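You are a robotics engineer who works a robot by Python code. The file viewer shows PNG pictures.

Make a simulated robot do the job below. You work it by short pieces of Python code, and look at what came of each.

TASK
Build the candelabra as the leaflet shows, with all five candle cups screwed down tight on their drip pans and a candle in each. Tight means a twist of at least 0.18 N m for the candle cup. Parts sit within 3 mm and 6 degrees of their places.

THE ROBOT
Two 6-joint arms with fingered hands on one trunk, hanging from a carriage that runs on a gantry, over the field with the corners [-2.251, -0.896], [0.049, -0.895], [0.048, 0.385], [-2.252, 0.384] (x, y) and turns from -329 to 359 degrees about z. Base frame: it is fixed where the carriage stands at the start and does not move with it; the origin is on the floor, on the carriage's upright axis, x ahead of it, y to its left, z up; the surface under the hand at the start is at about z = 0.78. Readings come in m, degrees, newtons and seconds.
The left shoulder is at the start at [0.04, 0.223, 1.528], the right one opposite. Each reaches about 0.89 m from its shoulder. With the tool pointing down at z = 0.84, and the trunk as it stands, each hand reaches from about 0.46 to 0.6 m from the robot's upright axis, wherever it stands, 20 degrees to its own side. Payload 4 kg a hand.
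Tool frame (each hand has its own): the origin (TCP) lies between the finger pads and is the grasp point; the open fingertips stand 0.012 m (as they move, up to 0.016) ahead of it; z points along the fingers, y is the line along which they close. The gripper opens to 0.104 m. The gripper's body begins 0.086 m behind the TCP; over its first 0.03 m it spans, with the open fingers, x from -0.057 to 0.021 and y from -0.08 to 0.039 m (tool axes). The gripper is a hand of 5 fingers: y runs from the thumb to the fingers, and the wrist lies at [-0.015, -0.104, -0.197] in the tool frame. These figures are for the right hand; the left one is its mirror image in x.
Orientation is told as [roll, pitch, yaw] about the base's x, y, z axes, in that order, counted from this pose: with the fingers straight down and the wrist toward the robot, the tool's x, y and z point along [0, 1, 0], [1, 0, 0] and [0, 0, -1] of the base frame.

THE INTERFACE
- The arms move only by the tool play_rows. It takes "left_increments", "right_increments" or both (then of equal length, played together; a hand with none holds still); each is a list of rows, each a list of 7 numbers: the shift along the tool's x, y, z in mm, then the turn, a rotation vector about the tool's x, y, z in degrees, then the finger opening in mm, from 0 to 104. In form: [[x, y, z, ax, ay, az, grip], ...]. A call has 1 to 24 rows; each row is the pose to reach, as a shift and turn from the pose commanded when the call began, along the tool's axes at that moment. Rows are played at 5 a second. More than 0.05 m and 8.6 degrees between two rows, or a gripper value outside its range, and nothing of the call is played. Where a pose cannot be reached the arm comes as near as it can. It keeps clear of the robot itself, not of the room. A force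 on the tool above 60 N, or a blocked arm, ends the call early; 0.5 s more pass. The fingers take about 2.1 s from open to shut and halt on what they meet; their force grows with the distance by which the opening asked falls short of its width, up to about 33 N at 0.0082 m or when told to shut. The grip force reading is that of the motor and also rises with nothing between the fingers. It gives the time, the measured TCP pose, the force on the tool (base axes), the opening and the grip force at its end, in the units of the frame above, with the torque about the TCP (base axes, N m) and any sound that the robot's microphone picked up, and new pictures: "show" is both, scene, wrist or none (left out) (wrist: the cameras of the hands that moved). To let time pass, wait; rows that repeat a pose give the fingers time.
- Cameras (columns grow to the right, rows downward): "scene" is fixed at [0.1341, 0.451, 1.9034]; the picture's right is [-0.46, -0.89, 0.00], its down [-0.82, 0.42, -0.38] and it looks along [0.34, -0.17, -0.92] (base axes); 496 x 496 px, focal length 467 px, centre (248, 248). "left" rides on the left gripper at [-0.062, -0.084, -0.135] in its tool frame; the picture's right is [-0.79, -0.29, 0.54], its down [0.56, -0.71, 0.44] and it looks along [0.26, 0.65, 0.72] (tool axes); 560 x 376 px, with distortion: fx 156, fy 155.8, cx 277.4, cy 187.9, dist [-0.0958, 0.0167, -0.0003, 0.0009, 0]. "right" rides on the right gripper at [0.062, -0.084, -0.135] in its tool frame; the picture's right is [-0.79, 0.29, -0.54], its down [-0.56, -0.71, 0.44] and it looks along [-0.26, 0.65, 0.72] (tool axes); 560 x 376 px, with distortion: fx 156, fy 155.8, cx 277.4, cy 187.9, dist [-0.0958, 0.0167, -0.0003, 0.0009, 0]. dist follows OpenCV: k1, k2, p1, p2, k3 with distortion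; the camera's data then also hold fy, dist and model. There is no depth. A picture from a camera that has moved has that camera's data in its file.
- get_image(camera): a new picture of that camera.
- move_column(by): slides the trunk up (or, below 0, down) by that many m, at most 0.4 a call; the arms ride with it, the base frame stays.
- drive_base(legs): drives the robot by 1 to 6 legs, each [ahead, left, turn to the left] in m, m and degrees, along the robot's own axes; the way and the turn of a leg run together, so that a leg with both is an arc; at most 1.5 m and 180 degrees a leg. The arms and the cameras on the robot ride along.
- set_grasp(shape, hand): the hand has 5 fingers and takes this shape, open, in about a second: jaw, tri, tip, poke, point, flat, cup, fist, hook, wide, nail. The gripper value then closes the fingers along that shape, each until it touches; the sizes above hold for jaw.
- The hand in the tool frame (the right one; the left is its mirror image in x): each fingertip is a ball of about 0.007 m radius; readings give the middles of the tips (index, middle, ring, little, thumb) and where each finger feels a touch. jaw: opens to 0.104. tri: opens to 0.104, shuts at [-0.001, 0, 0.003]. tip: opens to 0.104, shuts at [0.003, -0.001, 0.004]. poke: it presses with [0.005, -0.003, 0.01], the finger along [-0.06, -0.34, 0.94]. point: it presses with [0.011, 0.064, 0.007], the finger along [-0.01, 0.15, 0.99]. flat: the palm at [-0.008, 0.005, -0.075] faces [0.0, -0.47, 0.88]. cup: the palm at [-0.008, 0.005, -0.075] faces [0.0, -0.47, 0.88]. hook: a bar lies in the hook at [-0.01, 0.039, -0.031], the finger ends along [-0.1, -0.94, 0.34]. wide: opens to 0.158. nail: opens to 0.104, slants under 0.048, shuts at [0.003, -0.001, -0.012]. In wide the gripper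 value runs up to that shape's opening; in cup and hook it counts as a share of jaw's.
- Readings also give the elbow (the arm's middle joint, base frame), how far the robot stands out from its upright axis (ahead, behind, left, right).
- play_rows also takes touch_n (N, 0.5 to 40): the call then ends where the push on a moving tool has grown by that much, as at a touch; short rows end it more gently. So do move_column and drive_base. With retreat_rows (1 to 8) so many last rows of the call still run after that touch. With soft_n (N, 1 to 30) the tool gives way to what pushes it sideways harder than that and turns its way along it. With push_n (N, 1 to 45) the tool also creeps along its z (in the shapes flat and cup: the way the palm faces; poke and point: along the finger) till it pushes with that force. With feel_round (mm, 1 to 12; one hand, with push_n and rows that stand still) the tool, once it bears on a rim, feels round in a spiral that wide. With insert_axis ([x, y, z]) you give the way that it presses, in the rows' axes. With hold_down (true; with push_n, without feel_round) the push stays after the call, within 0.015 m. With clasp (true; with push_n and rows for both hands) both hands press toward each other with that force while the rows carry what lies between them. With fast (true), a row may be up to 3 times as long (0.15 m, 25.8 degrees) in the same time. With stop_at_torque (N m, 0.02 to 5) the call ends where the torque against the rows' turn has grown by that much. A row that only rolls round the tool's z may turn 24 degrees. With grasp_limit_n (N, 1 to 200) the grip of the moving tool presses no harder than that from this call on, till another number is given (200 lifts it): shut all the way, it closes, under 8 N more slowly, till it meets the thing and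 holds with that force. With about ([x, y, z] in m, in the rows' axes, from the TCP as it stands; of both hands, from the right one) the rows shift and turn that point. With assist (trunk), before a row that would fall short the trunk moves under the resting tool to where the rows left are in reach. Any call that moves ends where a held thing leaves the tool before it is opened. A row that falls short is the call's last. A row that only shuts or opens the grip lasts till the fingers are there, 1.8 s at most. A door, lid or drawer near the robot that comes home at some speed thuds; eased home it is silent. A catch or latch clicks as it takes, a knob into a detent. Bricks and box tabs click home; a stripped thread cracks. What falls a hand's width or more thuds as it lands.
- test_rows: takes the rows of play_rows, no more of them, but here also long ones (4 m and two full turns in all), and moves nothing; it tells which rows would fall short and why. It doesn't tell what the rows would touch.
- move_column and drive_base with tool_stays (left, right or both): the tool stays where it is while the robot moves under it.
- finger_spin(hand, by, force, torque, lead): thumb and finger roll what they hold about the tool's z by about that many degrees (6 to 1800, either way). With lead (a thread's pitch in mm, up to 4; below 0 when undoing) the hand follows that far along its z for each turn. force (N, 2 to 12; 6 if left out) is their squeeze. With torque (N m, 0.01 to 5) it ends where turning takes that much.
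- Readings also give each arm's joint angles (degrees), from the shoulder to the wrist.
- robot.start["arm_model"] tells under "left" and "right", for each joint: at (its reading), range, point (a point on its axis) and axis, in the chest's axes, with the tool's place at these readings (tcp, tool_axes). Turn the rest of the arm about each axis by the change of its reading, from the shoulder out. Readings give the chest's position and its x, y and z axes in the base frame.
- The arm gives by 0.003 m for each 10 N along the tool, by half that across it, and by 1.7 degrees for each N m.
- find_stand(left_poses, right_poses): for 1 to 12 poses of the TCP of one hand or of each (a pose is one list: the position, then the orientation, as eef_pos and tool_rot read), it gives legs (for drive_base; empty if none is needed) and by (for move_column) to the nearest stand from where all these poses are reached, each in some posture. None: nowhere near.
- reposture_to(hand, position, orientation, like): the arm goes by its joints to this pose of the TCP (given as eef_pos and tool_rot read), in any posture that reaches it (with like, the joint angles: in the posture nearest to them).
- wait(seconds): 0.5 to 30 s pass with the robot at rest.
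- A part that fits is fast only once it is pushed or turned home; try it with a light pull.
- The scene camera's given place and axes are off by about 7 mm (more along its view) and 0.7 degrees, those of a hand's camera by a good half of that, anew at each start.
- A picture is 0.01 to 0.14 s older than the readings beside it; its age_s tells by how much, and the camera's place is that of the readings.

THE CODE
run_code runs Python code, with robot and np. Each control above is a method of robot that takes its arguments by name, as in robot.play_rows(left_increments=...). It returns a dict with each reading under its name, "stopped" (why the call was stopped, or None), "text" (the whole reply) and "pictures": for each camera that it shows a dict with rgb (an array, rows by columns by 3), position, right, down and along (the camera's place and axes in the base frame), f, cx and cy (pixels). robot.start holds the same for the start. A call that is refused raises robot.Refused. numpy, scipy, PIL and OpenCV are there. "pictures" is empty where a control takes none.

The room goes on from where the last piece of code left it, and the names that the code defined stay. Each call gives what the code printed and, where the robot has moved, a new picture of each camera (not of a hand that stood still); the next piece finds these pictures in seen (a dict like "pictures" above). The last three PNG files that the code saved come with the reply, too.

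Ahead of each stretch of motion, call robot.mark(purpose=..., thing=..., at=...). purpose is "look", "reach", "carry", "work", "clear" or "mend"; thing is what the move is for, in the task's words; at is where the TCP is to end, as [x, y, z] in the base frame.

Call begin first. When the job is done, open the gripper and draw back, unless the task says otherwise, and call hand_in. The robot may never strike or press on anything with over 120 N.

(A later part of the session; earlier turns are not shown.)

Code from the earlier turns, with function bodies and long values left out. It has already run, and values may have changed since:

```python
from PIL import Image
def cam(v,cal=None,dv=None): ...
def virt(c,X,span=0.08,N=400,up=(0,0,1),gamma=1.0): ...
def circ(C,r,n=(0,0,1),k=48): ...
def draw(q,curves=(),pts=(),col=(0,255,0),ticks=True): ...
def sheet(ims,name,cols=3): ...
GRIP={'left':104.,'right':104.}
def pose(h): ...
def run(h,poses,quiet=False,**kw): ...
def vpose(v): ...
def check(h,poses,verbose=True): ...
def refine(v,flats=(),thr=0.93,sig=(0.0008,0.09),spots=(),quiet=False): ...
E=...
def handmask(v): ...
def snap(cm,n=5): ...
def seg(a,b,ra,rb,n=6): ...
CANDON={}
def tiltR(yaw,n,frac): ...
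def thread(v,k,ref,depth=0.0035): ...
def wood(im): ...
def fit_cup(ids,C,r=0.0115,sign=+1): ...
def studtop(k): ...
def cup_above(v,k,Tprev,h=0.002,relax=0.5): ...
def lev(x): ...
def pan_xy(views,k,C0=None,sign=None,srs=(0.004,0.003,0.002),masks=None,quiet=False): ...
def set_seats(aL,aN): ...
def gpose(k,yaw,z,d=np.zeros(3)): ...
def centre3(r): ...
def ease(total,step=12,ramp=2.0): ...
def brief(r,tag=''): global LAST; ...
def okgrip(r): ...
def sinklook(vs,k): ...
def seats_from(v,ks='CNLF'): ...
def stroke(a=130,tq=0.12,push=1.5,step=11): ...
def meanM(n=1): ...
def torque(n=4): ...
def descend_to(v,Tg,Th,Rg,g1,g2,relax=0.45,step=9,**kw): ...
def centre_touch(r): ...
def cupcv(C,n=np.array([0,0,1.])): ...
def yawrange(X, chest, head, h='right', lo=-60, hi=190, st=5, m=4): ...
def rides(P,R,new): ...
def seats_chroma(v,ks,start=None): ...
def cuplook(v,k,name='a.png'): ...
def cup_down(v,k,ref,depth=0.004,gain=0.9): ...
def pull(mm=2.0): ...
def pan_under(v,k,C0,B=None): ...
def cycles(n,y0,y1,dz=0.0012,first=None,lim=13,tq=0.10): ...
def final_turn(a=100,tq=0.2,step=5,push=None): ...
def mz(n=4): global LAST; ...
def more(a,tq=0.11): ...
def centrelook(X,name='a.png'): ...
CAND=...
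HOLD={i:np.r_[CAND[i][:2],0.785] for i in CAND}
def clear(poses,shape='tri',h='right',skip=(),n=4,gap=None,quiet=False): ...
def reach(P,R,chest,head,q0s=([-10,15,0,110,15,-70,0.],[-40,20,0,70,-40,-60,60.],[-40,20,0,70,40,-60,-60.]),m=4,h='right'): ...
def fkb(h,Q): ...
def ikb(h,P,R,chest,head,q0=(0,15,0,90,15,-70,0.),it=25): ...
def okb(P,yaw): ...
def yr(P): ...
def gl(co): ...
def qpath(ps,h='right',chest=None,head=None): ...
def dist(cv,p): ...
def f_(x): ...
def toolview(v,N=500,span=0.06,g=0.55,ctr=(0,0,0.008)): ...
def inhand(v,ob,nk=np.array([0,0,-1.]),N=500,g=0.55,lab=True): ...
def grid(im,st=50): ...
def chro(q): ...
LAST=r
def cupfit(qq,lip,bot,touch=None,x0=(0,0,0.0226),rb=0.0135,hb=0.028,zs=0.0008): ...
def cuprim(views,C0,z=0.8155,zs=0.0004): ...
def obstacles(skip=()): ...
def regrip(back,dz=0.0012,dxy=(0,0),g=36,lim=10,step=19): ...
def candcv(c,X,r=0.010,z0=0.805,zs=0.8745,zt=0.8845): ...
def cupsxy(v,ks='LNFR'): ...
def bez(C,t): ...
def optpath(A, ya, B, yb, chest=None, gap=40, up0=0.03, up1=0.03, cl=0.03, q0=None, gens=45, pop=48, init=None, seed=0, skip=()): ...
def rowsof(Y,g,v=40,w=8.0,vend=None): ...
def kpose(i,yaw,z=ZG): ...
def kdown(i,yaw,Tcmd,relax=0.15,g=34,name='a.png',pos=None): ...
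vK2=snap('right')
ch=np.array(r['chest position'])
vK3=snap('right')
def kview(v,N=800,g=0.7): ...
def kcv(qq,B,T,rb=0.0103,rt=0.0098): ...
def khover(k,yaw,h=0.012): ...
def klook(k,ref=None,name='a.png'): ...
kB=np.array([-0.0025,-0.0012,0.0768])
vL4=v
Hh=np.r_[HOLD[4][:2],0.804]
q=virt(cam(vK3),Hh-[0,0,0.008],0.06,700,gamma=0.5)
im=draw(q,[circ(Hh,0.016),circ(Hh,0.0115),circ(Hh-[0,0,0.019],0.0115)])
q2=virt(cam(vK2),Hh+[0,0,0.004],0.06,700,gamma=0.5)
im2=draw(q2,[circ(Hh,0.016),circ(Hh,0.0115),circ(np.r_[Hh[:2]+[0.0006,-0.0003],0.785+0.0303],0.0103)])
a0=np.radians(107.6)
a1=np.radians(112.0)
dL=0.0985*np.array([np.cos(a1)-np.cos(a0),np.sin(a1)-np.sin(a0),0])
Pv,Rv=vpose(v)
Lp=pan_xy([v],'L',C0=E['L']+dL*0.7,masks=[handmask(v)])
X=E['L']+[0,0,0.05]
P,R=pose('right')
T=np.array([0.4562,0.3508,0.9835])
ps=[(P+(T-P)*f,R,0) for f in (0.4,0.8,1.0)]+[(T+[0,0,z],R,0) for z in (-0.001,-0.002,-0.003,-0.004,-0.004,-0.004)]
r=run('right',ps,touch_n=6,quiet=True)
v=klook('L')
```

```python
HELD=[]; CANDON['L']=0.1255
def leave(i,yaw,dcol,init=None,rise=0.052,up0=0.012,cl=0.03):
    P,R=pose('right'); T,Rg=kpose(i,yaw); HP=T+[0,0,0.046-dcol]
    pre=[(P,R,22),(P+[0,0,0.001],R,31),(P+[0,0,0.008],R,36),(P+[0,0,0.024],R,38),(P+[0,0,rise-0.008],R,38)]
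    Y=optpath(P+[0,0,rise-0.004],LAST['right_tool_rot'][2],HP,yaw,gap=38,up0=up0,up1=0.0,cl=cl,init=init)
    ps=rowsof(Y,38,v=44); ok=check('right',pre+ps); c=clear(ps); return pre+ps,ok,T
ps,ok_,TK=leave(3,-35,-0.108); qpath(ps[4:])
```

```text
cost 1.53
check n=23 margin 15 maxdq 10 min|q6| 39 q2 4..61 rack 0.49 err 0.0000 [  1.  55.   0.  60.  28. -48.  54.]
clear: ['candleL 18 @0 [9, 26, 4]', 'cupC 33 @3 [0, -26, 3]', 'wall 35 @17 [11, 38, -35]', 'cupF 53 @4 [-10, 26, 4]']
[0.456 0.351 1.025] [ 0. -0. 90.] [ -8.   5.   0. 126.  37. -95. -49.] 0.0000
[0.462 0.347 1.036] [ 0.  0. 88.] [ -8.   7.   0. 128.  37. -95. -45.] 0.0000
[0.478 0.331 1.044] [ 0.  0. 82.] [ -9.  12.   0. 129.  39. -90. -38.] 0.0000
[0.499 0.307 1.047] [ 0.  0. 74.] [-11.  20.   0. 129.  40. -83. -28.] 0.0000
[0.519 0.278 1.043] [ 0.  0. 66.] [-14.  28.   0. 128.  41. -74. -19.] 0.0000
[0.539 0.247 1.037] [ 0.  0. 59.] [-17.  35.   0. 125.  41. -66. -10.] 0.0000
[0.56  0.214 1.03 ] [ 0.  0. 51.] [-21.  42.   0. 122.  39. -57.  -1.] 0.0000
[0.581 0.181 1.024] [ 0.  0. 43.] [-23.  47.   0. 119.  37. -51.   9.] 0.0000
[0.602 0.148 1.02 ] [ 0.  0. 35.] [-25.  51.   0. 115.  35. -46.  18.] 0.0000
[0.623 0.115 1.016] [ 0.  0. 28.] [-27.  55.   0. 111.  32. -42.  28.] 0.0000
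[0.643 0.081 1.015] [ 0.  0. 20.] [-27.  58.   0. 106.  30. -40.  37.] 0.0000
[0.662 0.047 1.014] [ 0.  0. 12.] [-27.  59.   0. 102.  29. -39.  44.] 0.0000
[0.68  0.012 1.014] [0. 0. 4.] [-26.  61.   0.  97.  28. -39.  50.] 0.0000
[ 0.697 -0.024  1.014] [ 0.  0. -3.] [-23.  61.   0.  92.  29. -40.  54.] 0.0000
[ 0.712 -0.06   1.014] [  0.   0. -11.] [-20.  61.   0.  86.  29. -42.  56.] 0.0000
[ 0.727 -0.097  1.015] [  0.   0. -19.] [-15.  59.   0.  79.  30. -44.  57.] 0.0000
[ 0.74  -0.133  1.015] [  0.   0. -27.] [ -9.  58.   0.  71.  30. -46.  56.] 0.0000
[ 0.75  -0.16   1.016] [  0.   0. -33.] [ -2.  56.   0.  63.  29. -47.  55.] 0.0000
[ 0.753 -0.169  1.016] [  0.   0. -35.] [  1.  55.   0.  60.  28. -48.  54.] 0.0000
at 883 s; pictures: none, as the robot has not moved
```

```python
def fetch(i,yaw,dcol,ps,TK):
    global ch
    robot.mark(purpose='reach',thing='red candle' if i==2 else 'white candle',at=[round(float(x),4) for x in TK])
    r=run('right',ps,quiet=True,grasp_limit_n=10); brief(r)
    if r['stopped']: return None
    r=robot.move_column(by=dcol); brief(r); ch=np.array(r['chest position']); print(ch)
    v=snap('right'); q=virt(cam(v),CAND[i]-[0,0,0.04],0.11,700,gamma=0.7); Image.fromarray(draw(q,candcv(q,CAND[i],r=0.0098,z0=0.804,zs=0.873,zt=0.8845))).save('a.png'); return v
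v=fetch(3,-35,-0.108,ps,TK)
```

```text
> right joints allow a turn about the tool's z of: [50.0, -30.0]
 t 888.7 [0.751, -0.1691, 1.0147] [0.4, 0.2, -35.1] F [0.4, 0.0, 0.7] M [0.04, -0.02, 0.01] gap 0.0377 gf 0.0  []
 t 890.6 [0.7517, -0.1691, 0.9082] [0.2, 0.1, -34.9] F [-0.7, -0.1, -0.4] M [0.03, 0.01, 0.0] gap 0.0377 gf 0.0  []
[0.0441 0.3443 1.3731]
at 891 s; pictures: scene, right, left, a.png
```

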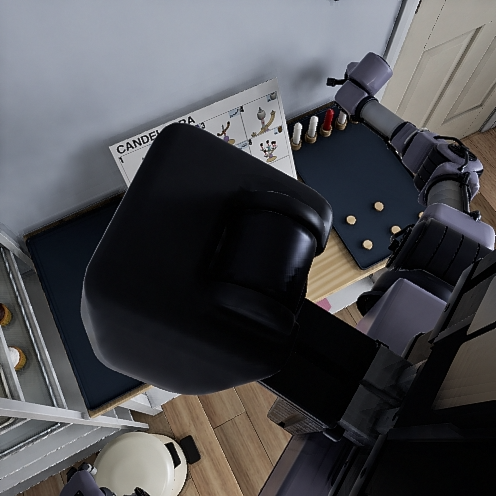

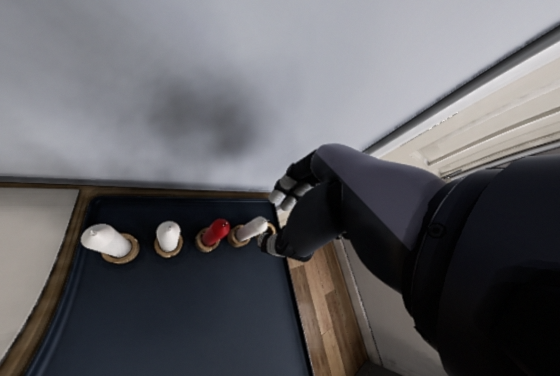

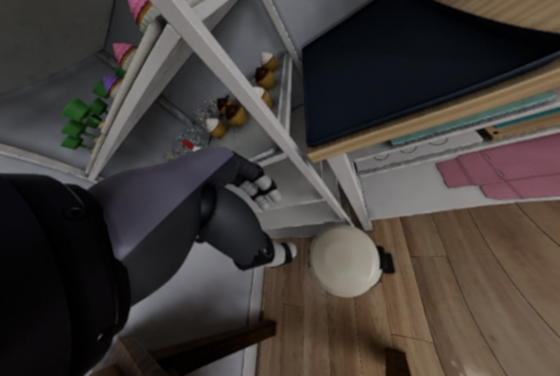

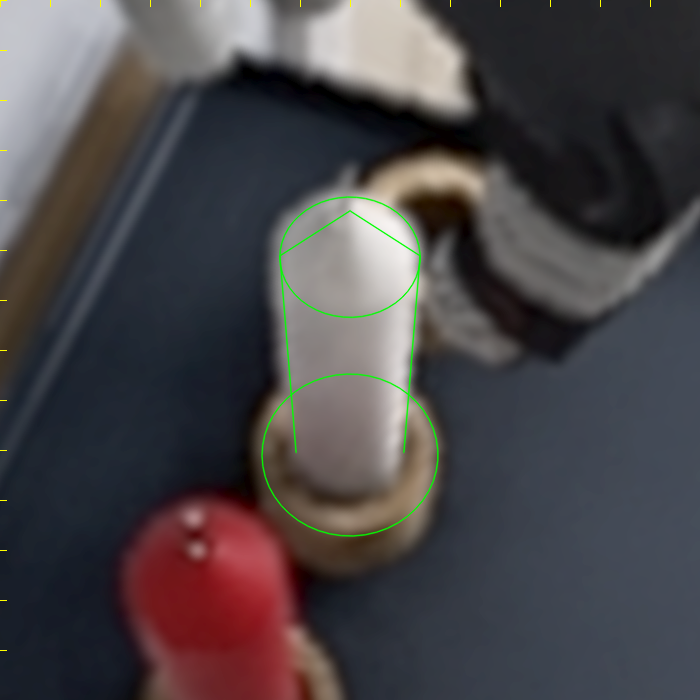

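```python
OK_=np.array([-0.002,-0.0008,0]); CAND[3][:2]+=[0.0008,-0.0005]
def take(i,yaw,Tcmd,up,lim=12):
    global ch,HELD
    v=kdown(i,yaw,Tcmd,name='b.png'); Pv,Rv=vpose(v); e=Rv.T@(CAND[i]-Pv)-OK_
    if LAST['stopped'] or np.hypot(*e[:2])>0.003: print('not closed'); return None
    d=[round(float(0.6*e[0]*1e3),2),round(float(0.6*e[1]*1e3),2),0]
    r=robot.play_rows(right_increments=[[*d,0,0,0,0]]*3,grasp_limit_n=lim,show='none'); GRIP['right']=0; brief(r); t=r.get('right_touch'); print(t,centre3(r))
    if not(t and all(t[j] for j in (0,1,4))): print('grip?'); return None
    zg=r['right_eef_pos'][2]; del CAND[i]; HELD=seg([-0.002,-0.001,-0.015],[-0.002,-0.001,0.068],0.0105,0.0115,8)
    return zg
def lift(k,up,thing='white candle'):
    global ch
    robot.mark(purpose='carry',thing=thing,at=[round(float(x),4) for x in E[k]+[0,0,0.093]])
    r=robot.move_column(by=up); brief(r); ch=np.array(r['chest position']); print(ch,r.get('right_touch'),centre3(r))
    v=snap('right'); qq=kview(v); Image.fromarray(grid(draw(qq[0],kcv(qq,kB,np.r_[kB[:2],0.0035])))).save('a.png'); return v
zg=take(3,-35,TK,0)
if zg: v=lift('F',1.478-ch[2])
```

```text
> left_mean force: [0.01, -0.08, -0.11]
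   > right_mean force: [0.06, -0.1, -0.1]
   > right joints allow a turn about the tool's z of: [40.0, -20.0]
 t 893.1 [0.7549, -0.1687, 0.86] [0.4, -0.3, -35.1] F [0.06, -0.1, -0.1] M [0.02, 0.02, 0.01] gap 0.0353 gf 0.1  []
candle in tool [ -2.2   0.4 -24.5]
 t 895.0 [0.7554, -0.1704, 0.8607] [0.4, -0.3, -35.1] F [0.0, 0.08, 0.77] M [0.02, 0.0, 0.01] gap 0.0123 gf 9.8  []
[[0.0039, 0.0074, 0.0033], [-0.0082, 0.0069, 0.0041], None, None, [-0.0012, -0.0108, 0.003]] (array([-0.00146128, -0.0011313 ]), np.float64(0.015369953569175428))
 t 896.9 [0.756, -0.1706, 0.9653] [0.4, -0.3, -35.1] F [-0.7, -0.5, -0.8] M [0.01, 0.01, 0.01] gap 0.0105 gf 12.0  []
[0.0429 0.344  1.4742] [[0.0039, 0.0067, 0.0047], [-0.0075, 0.007, 0.0035], None, None, [-0.0006, -0.0109, 0.0028]] (array([-0.00255   , -0.00155578]), np.float64(0.015115339262405176))
at 897 s; pictures: scene, right, left, b.png, a.png
```

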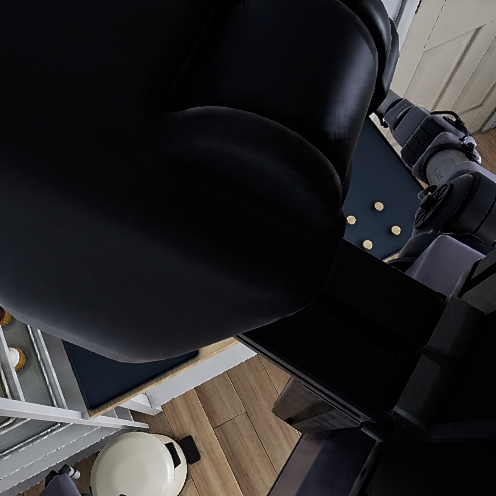

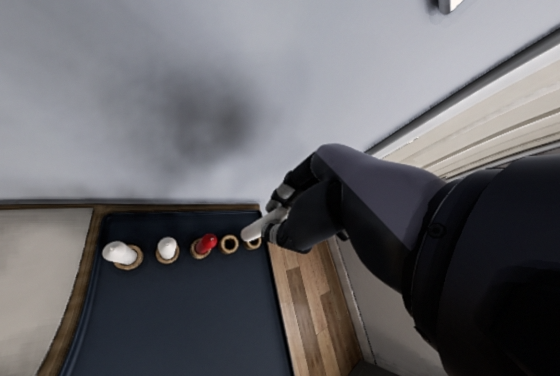

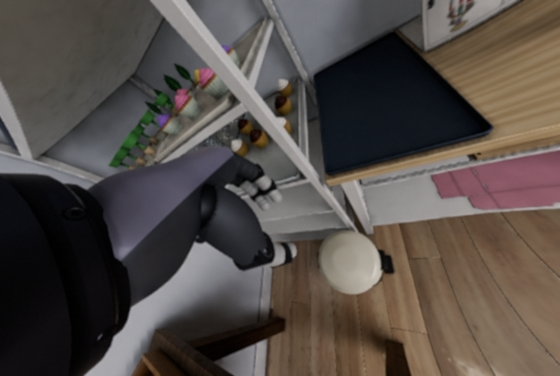

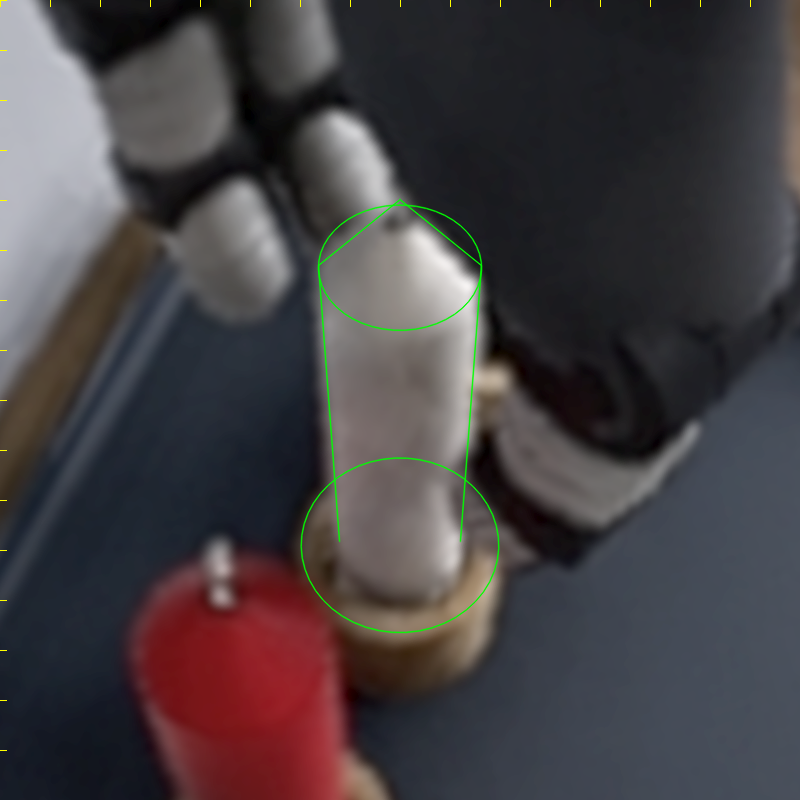

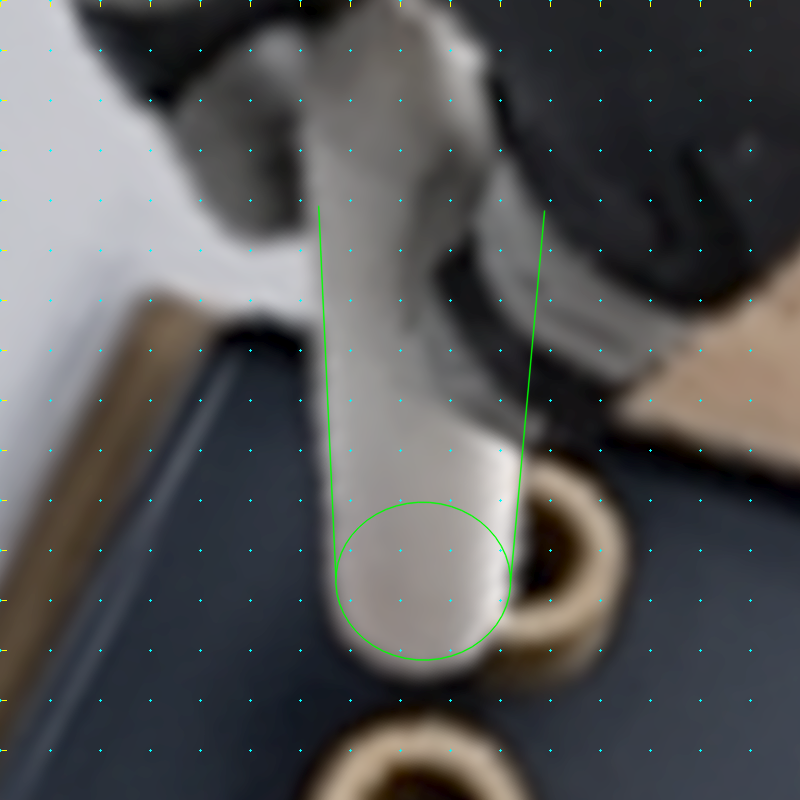

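```python
kB=np.array([-0.0016,-0.002,0.076])
def carry(k,yaw,init=None,up0=0.0,up1=0.03,cl=0.028,go_=True,v=38):
    P,R=pose('right'); TT,RT=khover(k,yaw,0.013)
    Y=optpath(P,LAST['right_tool_rot'][2],TT,yaw,gap=12,up0=up0,up1=up1,cl=cl,init=init)
    ps=rowsof(Y,0,v=v); ok=check('right',ps); c=clear(ps[:-2],gap=12,skip=('cup'+k,)); clear(ps,gap=12,n=1)
    return ps,ok and c>0.015
def hoverlook(k,ks=''):
    v=snap('right'); refine(v,flats=('st1','st2')); Pv,Rv=vpose(v); print('foot',np.round(Pv+Rv@kB,4),'cup',E[k])
    Pp=pan_xy([v],k,masks=[handmask(v)])
    q=virt(cam(v),E[k]+[0,0,0.04],0.08,800,gamma=0.7)
    Image.fromarray(grid(draw(q,kcv((q,Pv,Rv),kB,(-0.0025,-0.0014,0.0035))+cupcv(E[k]+[0,0,0.0368])[:2]+[circ(E[k]+[0,0,0.0075],0.028)]))).save('a.png'); return v
E['F'][:2]=[0.5828,0.2859]; E['N'][:2]=[0.3949,0.2262]
ps,ok_=carry('F',25); qpath(ps)
```

```text
cost 1.12
check n=16 margin 22 maxdq 13 min|q6| 43 q2 9..56 rack 0.52 err 0.0000 [ -3.   9.   0. 122.   5. -82.   9.]
clear: ['k2 28 @1 [-2, -1, 68]', 'panF 38 @13 [-2, -1, 68]', 'leaflet 40 @6 [-2, -1, 68]', 'armF 45 @13 [-2, -1, 68]']
clear: ['cupF 3 @15 [-2, -1, 68]']
[ 0.748 -0.166  0.97 ] [  0.   0. -34.] [  6.  50.   0.  52.  24. -43.  50.] 0.0000
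[ 0.731 -0.146  0.98 ] [  0.   0. -31.] [ -5.  53.   0.  64.  26. -44.  56.] 0.0000
[ 0.717 -0.114  0.987] [  0.   0. -26.] [-13.  55.   0.  75.  25. -45.  61.] 0.0000
[ 0.707 -0.08   0.992] [  0.   0. -22.] [-17.  56.   0.  82.  23. -46.  64.] 0.0000
[ 0.698 -0.045  0.998] [  0.   0. -18.] [-19.  56.   0.  88.  21. -48.  64.] 0.0000
[ 0.689 -0.011  1.003] [  0.   0. -14.] [-19.  55.   0.  93.  20. -50.  62.] 0.0000
[0.68  0.023 1.009] [ 0.  0. -9.] [-19.  53.   0.  98.  18. -53.  60.] 0.0000
[0.67  0.057 1.015] [ 0.  0. -5.] [-18.  50.   0. 103.  17. -56.  56.] 0.0000
[0.659 0.091 1.022] [ 0.  0. -1.] [-17.  46.   0. 107.  16. -59.  51.] 0.0000
[0.647 0.124 1.028] [0. 0. 3.] [-15.  42.   0. 111.  15. -63.  45.] 0.0000
[0.635 0.158 1.035] [0. 0. 8.] [-13.  36.   0. 114.  13. -67.  39.] 0.0000
[0.622 0.19  1.042] [ 0.  0. 12.] [-10.  30.   0. 117.  12. -71.  32.] 0.0000
[0.61  0.223 1.05 ] [ 0.  0. 16.] [ -8.  24.   0. 119.  10. -75.  24.] 0.0000
[0.597 0.255 1.06 ] [ 0.  0. 21.] [ -5.  17.   0. 121.   8. -79.  17.] 0.0000
[0.587 0.281 1.065] [ 0.  0. 24.] [ -3.  11.   0. 122.   6. -82.  10.] 0.0000
[0.584 0.288 1.061] [ 0.  0. 25.] [ -3.   9.   0. 122.   5. -82.   9.] 0.0000
at 897 s; pictures: none, as the robot has not moved
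```

```python
if ok_:
    r=run('right',ps+[ps[-1]]*2,quiet=True); brief(r); print(centre3(r)); v=hoverlook('F'); vH=v
    X=E['L']+[0,0,0.075]; q=virt(cam(v),X,0.15,600,gamma=0.7)
    Image.fromarray(draw(q,candcv(q,E['L'],r=0.01,z0=E['L'][2]+0.0368,zs=E['L'][2]+0.105,zt=E['L'][2]+0.1165))).save('b.png')
```

```text
> left_mean force: [0.42, 0.21, 0.24]
   > right_mean force: [-0.07, -0.1, -0.58]
   > right_touch: [[0.0041, 0.0069, 0.0042], [-0.0081, 0.0074, 0.0039], -, -, [-0.002, -0.011, 0.0031]]
   > right joints allow a turn about the tool's z of: [100.0, -100.0]
 t 900.6 [0.5835, 0.2894, 1.059] [0.0, 0.4, 24.9] F [-0.07, -0.1, -0.58] M [0.0, 0.02, 0.02] gap 0.0099 gf 11.5  []
(array([-0.00165567, -0.00144055]), np.float64(0.014563794753286605))
refined 18 [ 1.3 -1.1 -1.2] [-0.05 -0.01  0.04] rms 0.08
foot [0.5832 0.2857 0.9818] cup [0.5828 0.2859 0.9355]
C [0.5822 0.2859 0.943 ] tilt 0.0 to az 82 r 0.0280 [31] med 0.39
at 901 s; pictures: scene, right, a.png, b.png
```

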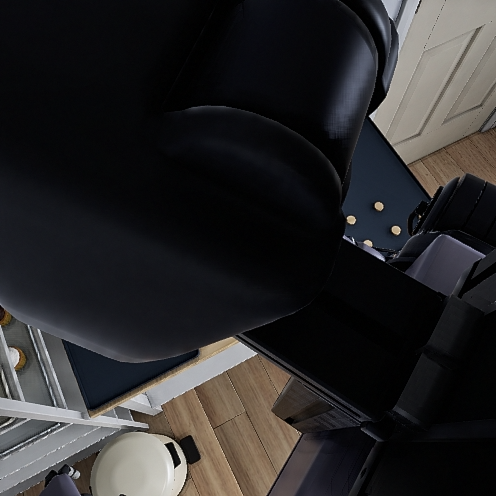

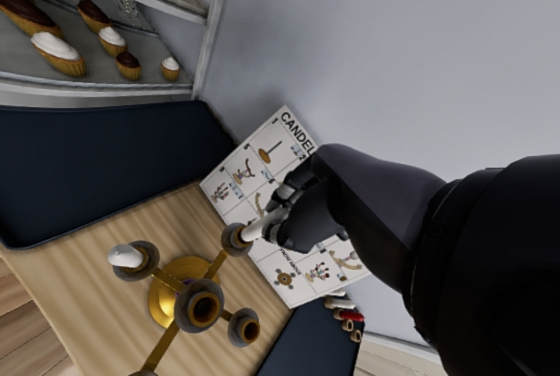

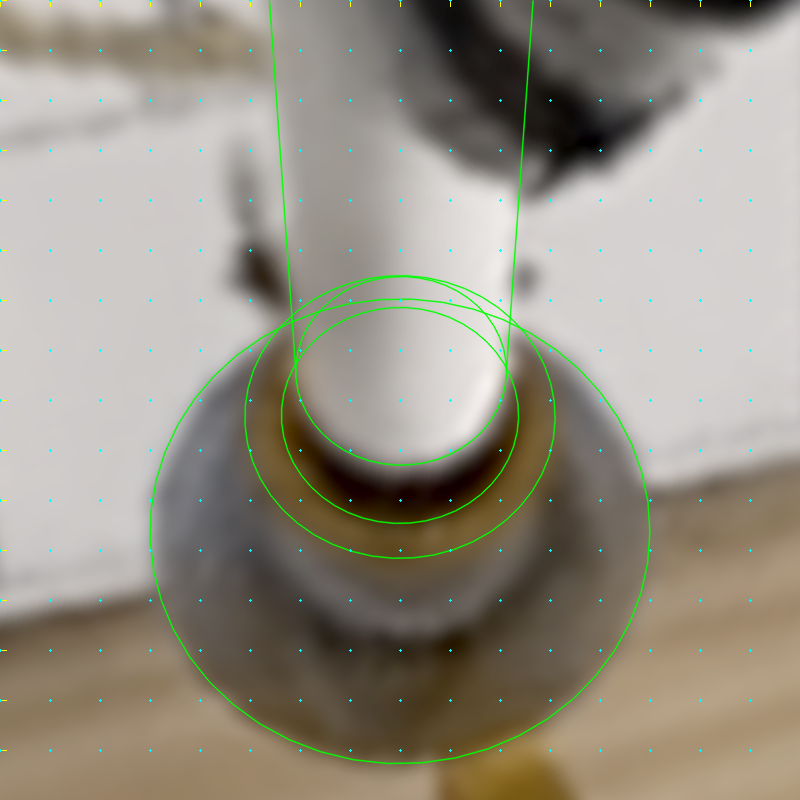

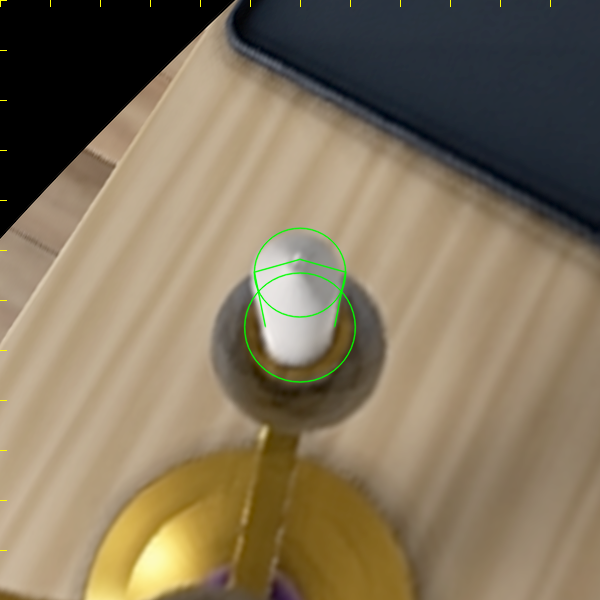

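```python
def insert(k,v,dxy=None,thing='white candle'):
    Pv,Rv=vpose(v); F_=Pv+Rv@kB; P,R=pose('right'); e=(E[k]-F_)[:2] if dxy is None else np.array(dxy); h=F_[2]-(E[k][2]+0.0368)
    T=P+np.r_[0.6*e,0]; robot.mark(purpose='carry',thing=thing,at=[round(float(x),4) for x in T-[0,0,h+0.021]])
    zs=list(-np.linspace(0,h+0.001,4)[1:])+list(-h-np.array([0.004,0.0075,0.011,0.014,0.0165,0.0185,0.020,0.0213,0.0225,0.0235,0.0245,0.0255,0.0265]))
    ps=[(T+[0,0,z],R,0) for z in zs]; ps+=[ps[-1]]
    r=run('right',ps,touch_n=6,quiet=True); brief(r); return klook(k)
v=insert('F',vH,dxy=(-0.0006,0.0002))
```

```text
> right_touch: [[0.004, 0.0074, 0.0033], [-0.0082, 0.0059, 0.0047], -, -, [-0.0005, -0.011, 0.0033]]
   > right joints allow a turn about the tool's z of: [110.0, -110.0]
   > stopped in row 17 (right hand): the force on the tool changed by as much as was asked; the commanded pose now lies on the row's line, as far along as the tool got
 t 904.7 [0.5833, 0.2893, 1.0279] [0.1, 0.4, 24.9] F [-0.7, -0.5, 2.4] M [-0.01, 0.05, -0.01] gap 0.0123 gf 11.8 stopped in row 17 (right hand): the force on the tool changed by as much as was asked; the []
refined 13 [ 1.5 -1.1 -1.2] [-0.07 -0.01  0.02] rms 0.07
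foot [0.5831 0.2857 0.9507] depth in cup 21.6
at 905 s; pictures: scene, right, a.png
```

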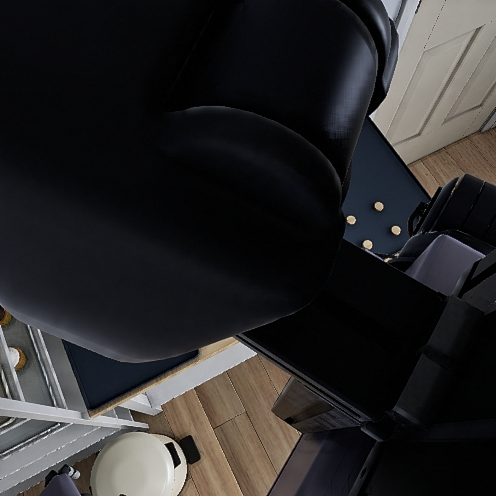

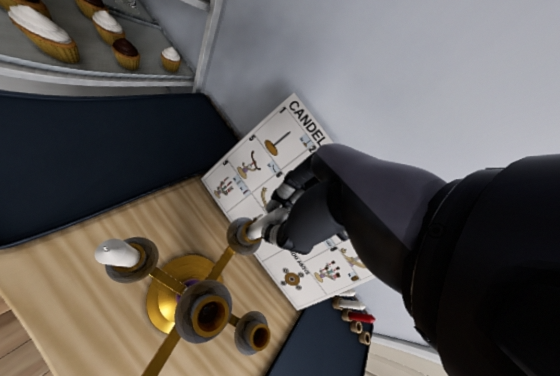

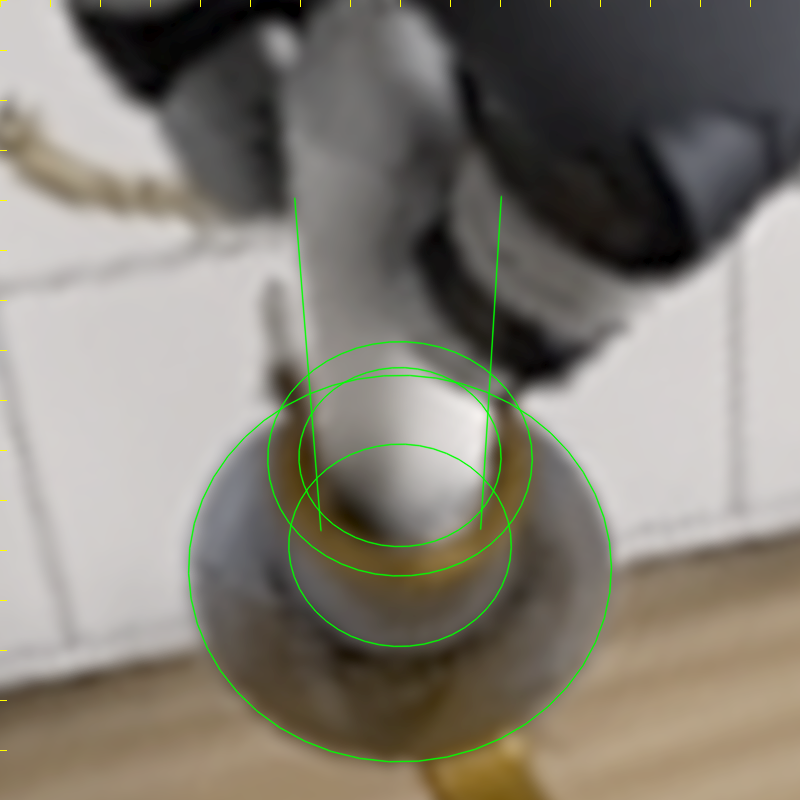

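```python
HELD=[]; CANDON['F']=0.1255
CAND[1][:2]+=[0.0006,-0.0003]; CAND[0][:2]+=[0.0006,-0.0003]; CAND[2][:2]+=[0.0006,-0.0003]
for i in (1,0):
  for yaw in (-35,-20,-5,10):
    T,Rg=kpose(i,yaw); print(i,yaw,end=' '); clear([(T+[0,0,z],Rg,36) for z in np.arange(0,0.05,0.005)],skip=('k%d'%i,'h%d'%i),n=3)
```

```text
1 -35 clear: ['k2 3 @0 [-46, 28, -45]', 'k0 18 @0 [0, -35, -17]', 'leaflet 22 @0 [66, -94, -146]']
1 -20 clear: ['k2 7 @0 [-46, 28, -45]', 'k0 26 @0 [0, -31, -10]', 'wall 32 @0 [11, 37, -35]']
1 -5 clear: ['k2 13 @0 [-46, 16, -50]', 'k0 31 @3 [9, 25, 4]', 'wall 34 @0 [11, 37, -35]']
1 10 clear: ['k2 18 @0 [-46, 4, -55]', 'k0 24 @3 [9, 25, 4]', 'wall 34 @0 [-8, 37, -35]']
0 -35 clear: ['k1 3 @0 [-46, 28, -45]', 'leaflet 8 @0 [0, -40, -72]', 'wall 34 @0 [11, 37, -35]']
0 -20 clear: ['k1 7 @0 [-46, 28, -45]', 'leaflet 18 @0 [0, -41, -58]', 'wall 32 @0 [11, 37, -35]']
0 -5 clear: ['k1 13 @0 [-46, 16, -50]', 'leaflet 23 @0 [-16, -20, -125]', 'wall 34 @0 [11, 37, -35]']
0 10 clear: ['k1 18 @0 [-46, 4, -55]', 'leaflet 19 @9 [11, 22, -90]', 'wall 34 @0 [-8, 37, -35]']
at 905 s; pictures: none, as the robot has not moved
```

```python
dcol=-0.075
ps,ok_,TK=leave(1,5,dcol); qpath(ps[4:])
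```

```text
cost 0.85
check n=17 margin 20 maxdq 9 min|q6| 39 q2 8..57 rack 0.52 err 0.0000 [ -1.  53.   0.  67.  51. -39.   8.]
clear: ['candleF 15 @0 [0, -26, 3]', 'leaflet 27 @8 [9, 26, 4]', 'wall 33 @11 [-8, 38, -35]', 'k1 83 @11 [-10, 26, 4]']
[0.583 0.289 1.072] [ 0.  0. 25.] [ -2.   9.   0. 123.   5. -84.   9.] 0.0000
[0.588 0.28  1.077] [ 0.  0. 24.] [ -3.  12.   0. 124.   7. -84.  11.] 0.0000
[0.601 0.252 1.072] [ 0.  0. 23.] [ -5.  21.   0. 123.  12. -80.  16.] 0.0000
[0.618 0.216 1.062] [ 0.  0. 21.] [ -8.  30.   0. 120.  17. -74.  23.] 0.0000
[0.635 0.181 1.051] [ 0.  0. 19.] [-11.  38.   0. 116.  21. -67.  28.] 0.0000
[0.652 0.145 1.042] [ 0.  0. 17.] [-14.  45.   0. 112.  25. -59.  32.] 0.0000
[0.667 0.109 1.033] [ 0.  0. 15.] [-16.  51.   0. 107.  28. -53.  34.] 0.0000
[0.682 0.072 1.024] [ 0.  0. 13.] [-18.  55.   0. 102.  32. -47.  35.] 0.0000
[0.698 0.036 1.016] [ 0.  0. 11.] [-17.  57.   0.  95.  36. -43.  33.] 0.0000
[0.715 0.    1.006] [0. 0. 9.] [-15.  57.   0.  88.  40. -40.  28.] 0.0000
[ 0.733 -0.034  0.996] [0. 0. 7.] [ -9.  56.   0.  79.  46. -39.  20.] 0.0000
[ 0.749 -0.06   0.987] [0. 0. 5.] [ -3.  54.   0.  70.  49. -39.  11.] 0.0000
[ 0.754 -0.07   0.983] [0. 0. 5.] [ -1.  53.   0.  67.  51. -39.   8.] 0.0000
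at 905 s; pictures: none, as the robot has not moved
```

```python
if ok_: v=fetch(1,5,dcol,ps,TK)
```

```text
> right joints allow a turn about the tool's z of: [100.0, -30.0]
 t 909.3 [0.7532, -0.0705, 0.9821] [0.3, 0.0, 5.2] F [0.4, 0.6, -0.2] M [0.03, 0.0, 0.01] gap 0.0354 gf 0.0  []
 t 910.8 [0.7532, -0.0698, 0.9061] [0.1, -0.1, 5.3] F [-0.9, 0.0, 0.6] M [0.0, 0.01, 0.02] gap 0.0354 gf 0.0  []
[0.0436 0.3451 1.4026]
at 911 s; pictures: scene, right, left, a.png
```

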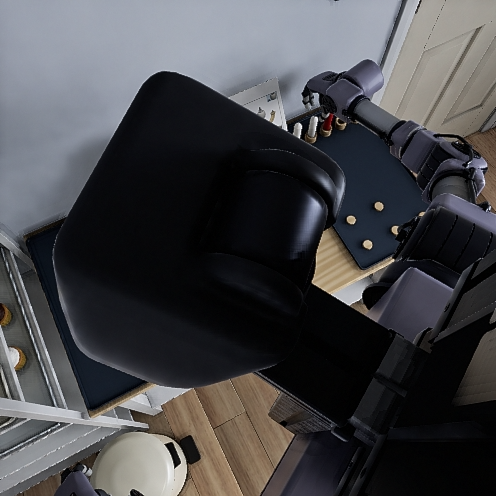

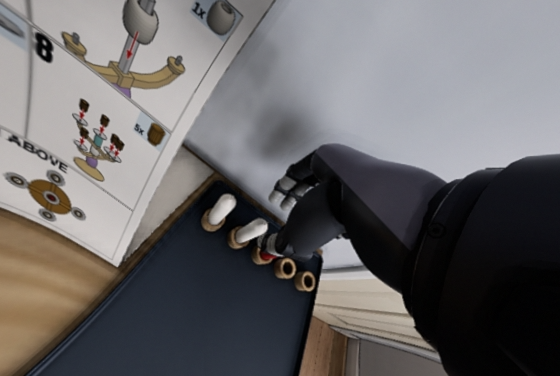

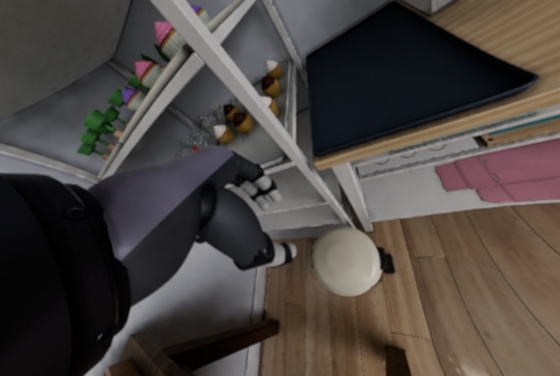

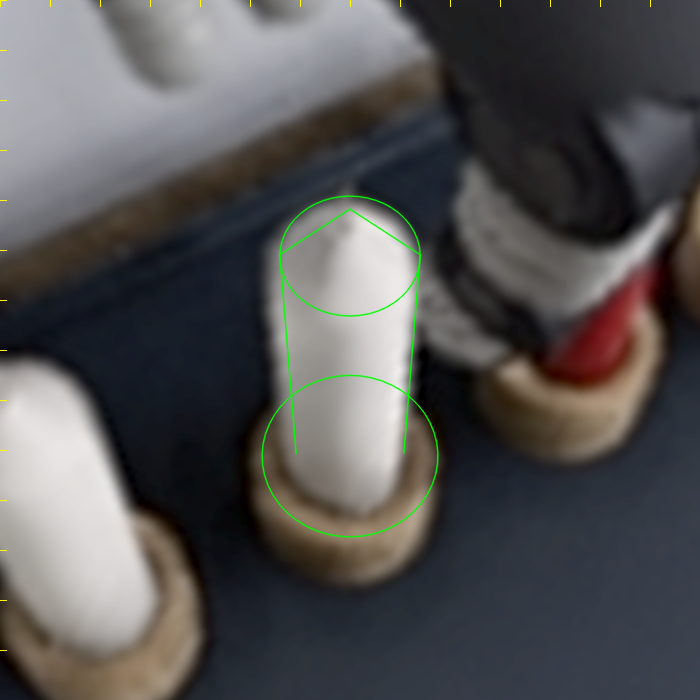

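```python
CAND[1][:2]+=[-0.0006,0.0013]; TK,_=kpose(1,5)
zg=take(1,5,TK-[-0.0006,0.0013,0],0)
if zg: v=lift('N',1.479-ch[2])
```

```text
> left_mean force: [-0.33, 0.02, 0.1]
   > right_mean force: [-0.54, 0.05, 0.0]
   > right joints allow a turn about the tool's z of: [90.0, -20.0]
 t 913.2 [0.7564, -0.0686, 0.863] [0.3, -0.1, 4.7] F [-0.54, 0.05, 0.0] M [0.0, -0.04, 0.0] gap 0.0338 gf 0.1  []
candle in tool [ -1.3  -3.5 -21.5]
 t 914.4 [0.7533, -0.0687, 0.8626] [0.3, -0.1, 4.7] F [-0.28, 0.46, 0.56] M [0.0, 0.01, 0.0] gap 0.0112 gf 12.0  []
[[0.0033, 0.0071, 0.0053], [-0.0068, 0.0075, 0.0045], None, None, [-0.0009, -0.0117, 0.0028]] (array([-0.00322107, -0.00174404]), np.float64(0.015729564810472083))
 t 915.9 [0.7518, -0.0698, 0.9387] [0.1, 0.0, 4.4] F [0.6, -0.8, 0.4] M [-0.01, -0.01, 0.01] gap 0.0105 gf 5.4  []
[0.0438 0.3446 1.4758] [None, [-0.0093, 0.0067, 0.004], None, None, [-0.0049, -0.0101, 0.0027]] (array([-0.00566309, -0.00094273]), np.float64(0.014004539082668924))
at 916 s; pictures: scene, right, left, b.png, a.png
```

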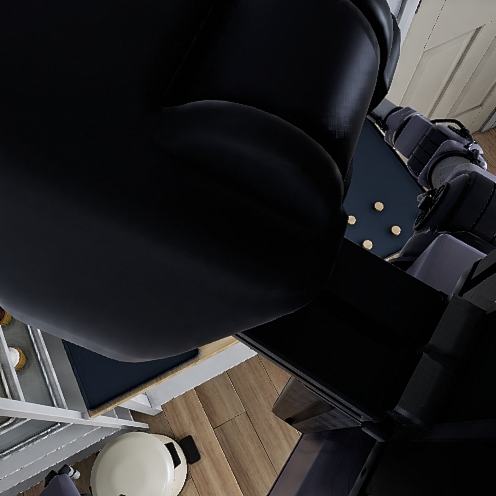

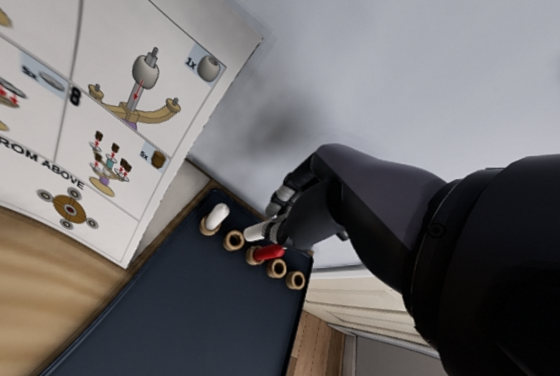

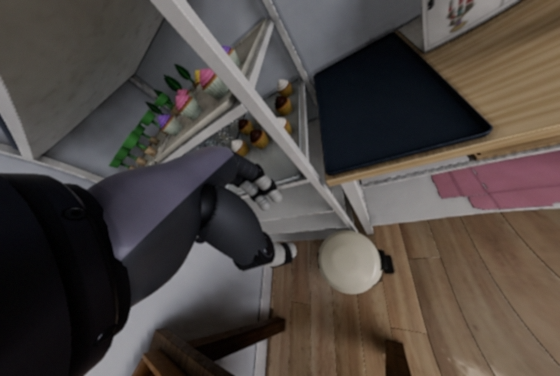

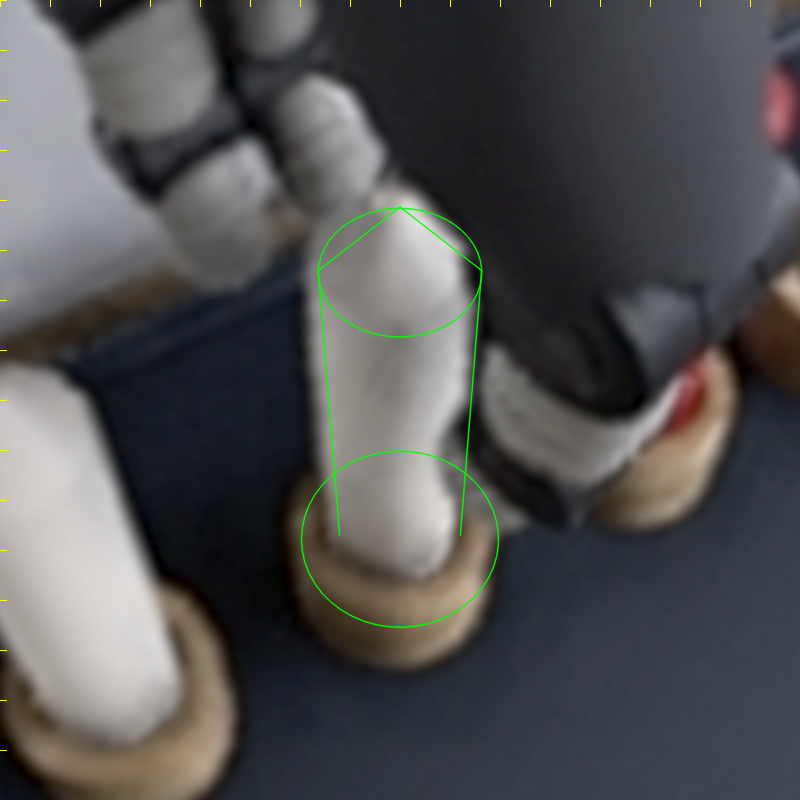

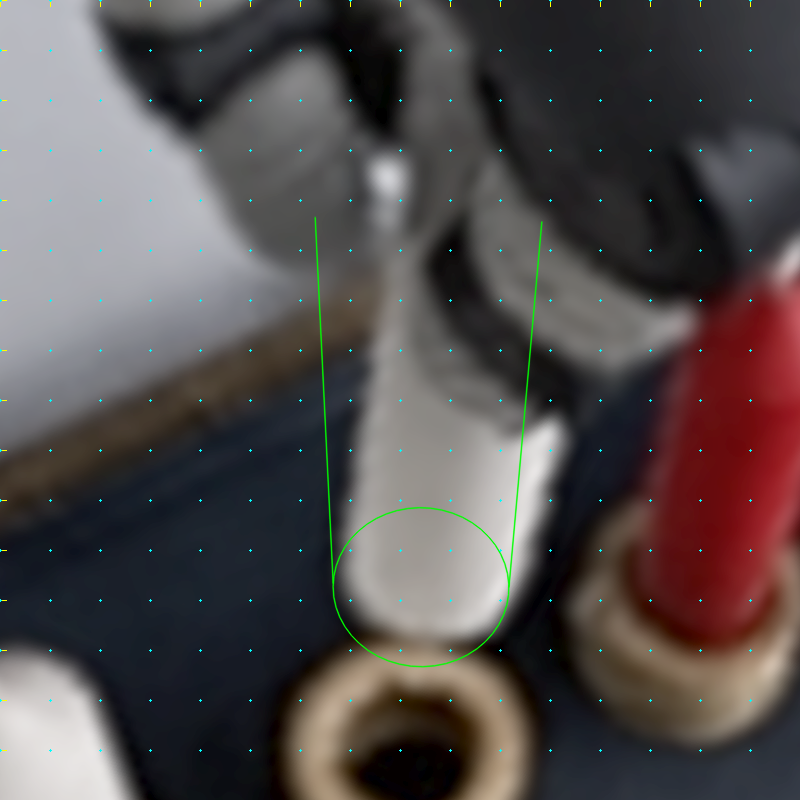

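```python
vX=v; print(LAST['right_fingertips'])
c2=dict(cam(vX)); c2['rgb']=seen['right']['rgb']; c2.pop('_lin',None)
Pv,Rv=vpose(vX)
qa=virt(cam(vX),Pv+Rv@np.array([-0.004,0,0.05]),0.10,800,up=-Rv[:,2],gamma=0.7); qb=virt(c2,Pv+Rv@np.array([-0.004,0,0.05]),0.10,800,up=-Rv[:,2],gamma=0.7)
Hh=np.r_[CAND[0][:2]*0+[0.7530,-0.0703],0.804]
sheet([grid(draw(x_,kcv((x_,Pv,Rv),(-0.0049,0.0006,0.0775),(-0.009,-0.0017,0.0035))+[circ(Hh,0.0115),circ(Hh,0.0165)])) for x_ in (qa,qb)],'a.png',2)
```

```text
[[0.0062, 0.0065, 0.0032], [-0.0105, 0.0122, 0.0032], [-0.0264, -0.0045, -0.0654], [-0.0431, -0.0072, -0.0701], [-0.0006, -0.014, 0.0033]]
at 916 s; pictures: a.png
```

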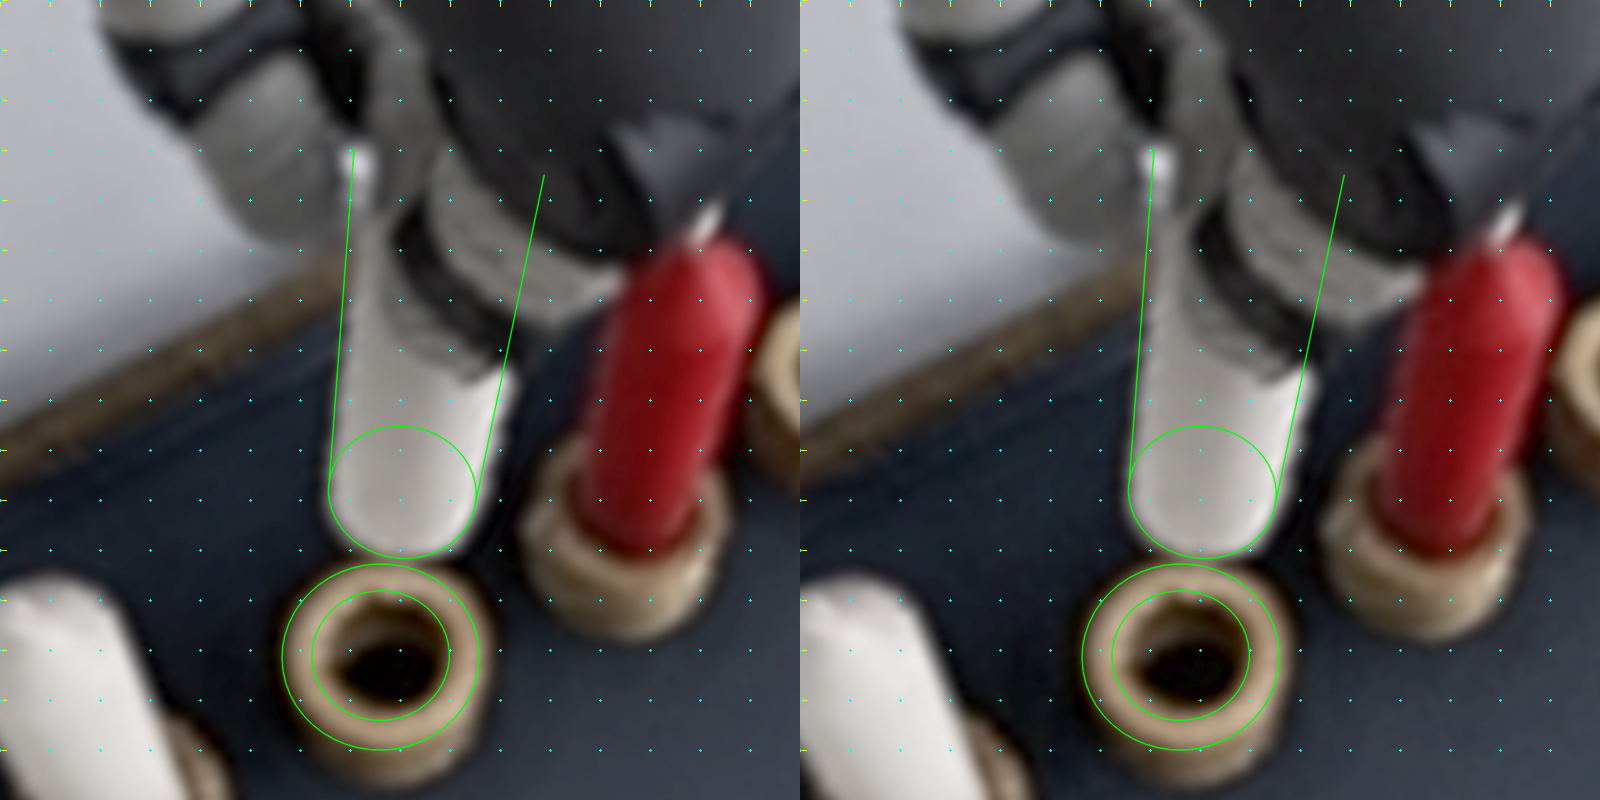

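```python
kB=np.array([-0.005,0.0004,0.0775])
robot.mark(purpose='mend',thing='white candle',at=[0.752,-0.066,0.863])
P,R=pose('right'); d=np.array([-0.0003,0.0031,0])
r=run('right',[(P+d*f,R,0) for f in (0.3,0.7,1,1)],quiet=True); brief(r)
r=robot.move_column(by=-0.051); brief(r); ch=np.array(r['chest position']); print(r.get('right_touch'),r['right_fingertips'])
v=snap('right'); Pv,Rv=vpose(v); print('foot',np.round(Pv+Rv@kB,4)); Hh=np.array([0.7522,-0.0716,0.804])
q=virt(cam(v),Hh+[0,0,0.008],0.07,800,gamma=0.7)
Image.fromarray(grid(draw(q,kcv((q,Pv,Rv),kB,(-0.0106,-0.0025,0.0035))+[circ(Hh,0.0115),circ(Hh,0.0165)]))).save('a.png')
```

```text
> right_touch: [-, [-0.0093, 0.0075, 0.0035], -, -, [-0.004, -0.0099, 0.0034]]
   > right joints allow a turn about the tool's z of: [90.0, -20.0]
 t 917.1 [0.7518, -0.0655, 0.9404] [0.1, -0.1, 4.7] F [0.1, -0.3, -0.3] M [0.0, -0.01, 0.02] gap 0.0105 gf 5.4  []
 t 918.3 [0.7514, -0.066, 0.8888] [0.1, -0.1, 4.7] F [-0.1, -0.4, -0.2] M [-0.02, 0.02, 0.0] gap 0.0104 gf 5.3  []
[None, [-0.0104, 0.0069, 0.0034], None, None, [-0.0036, -0.0105, 0.0031]] [[0.0062, 0.0065, 0.0032], [-0.0105, 0.0122, 0.0032], [-0.0264, -0.0045, -0.0654], [-0.0431, -0.0072, -0.0701], [-0.0006, -0.014, 0.0033]]
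foot [ 0.7523 -0.0708  0.8113]
at 918 s; pictures: scene, right, left, a.png
```

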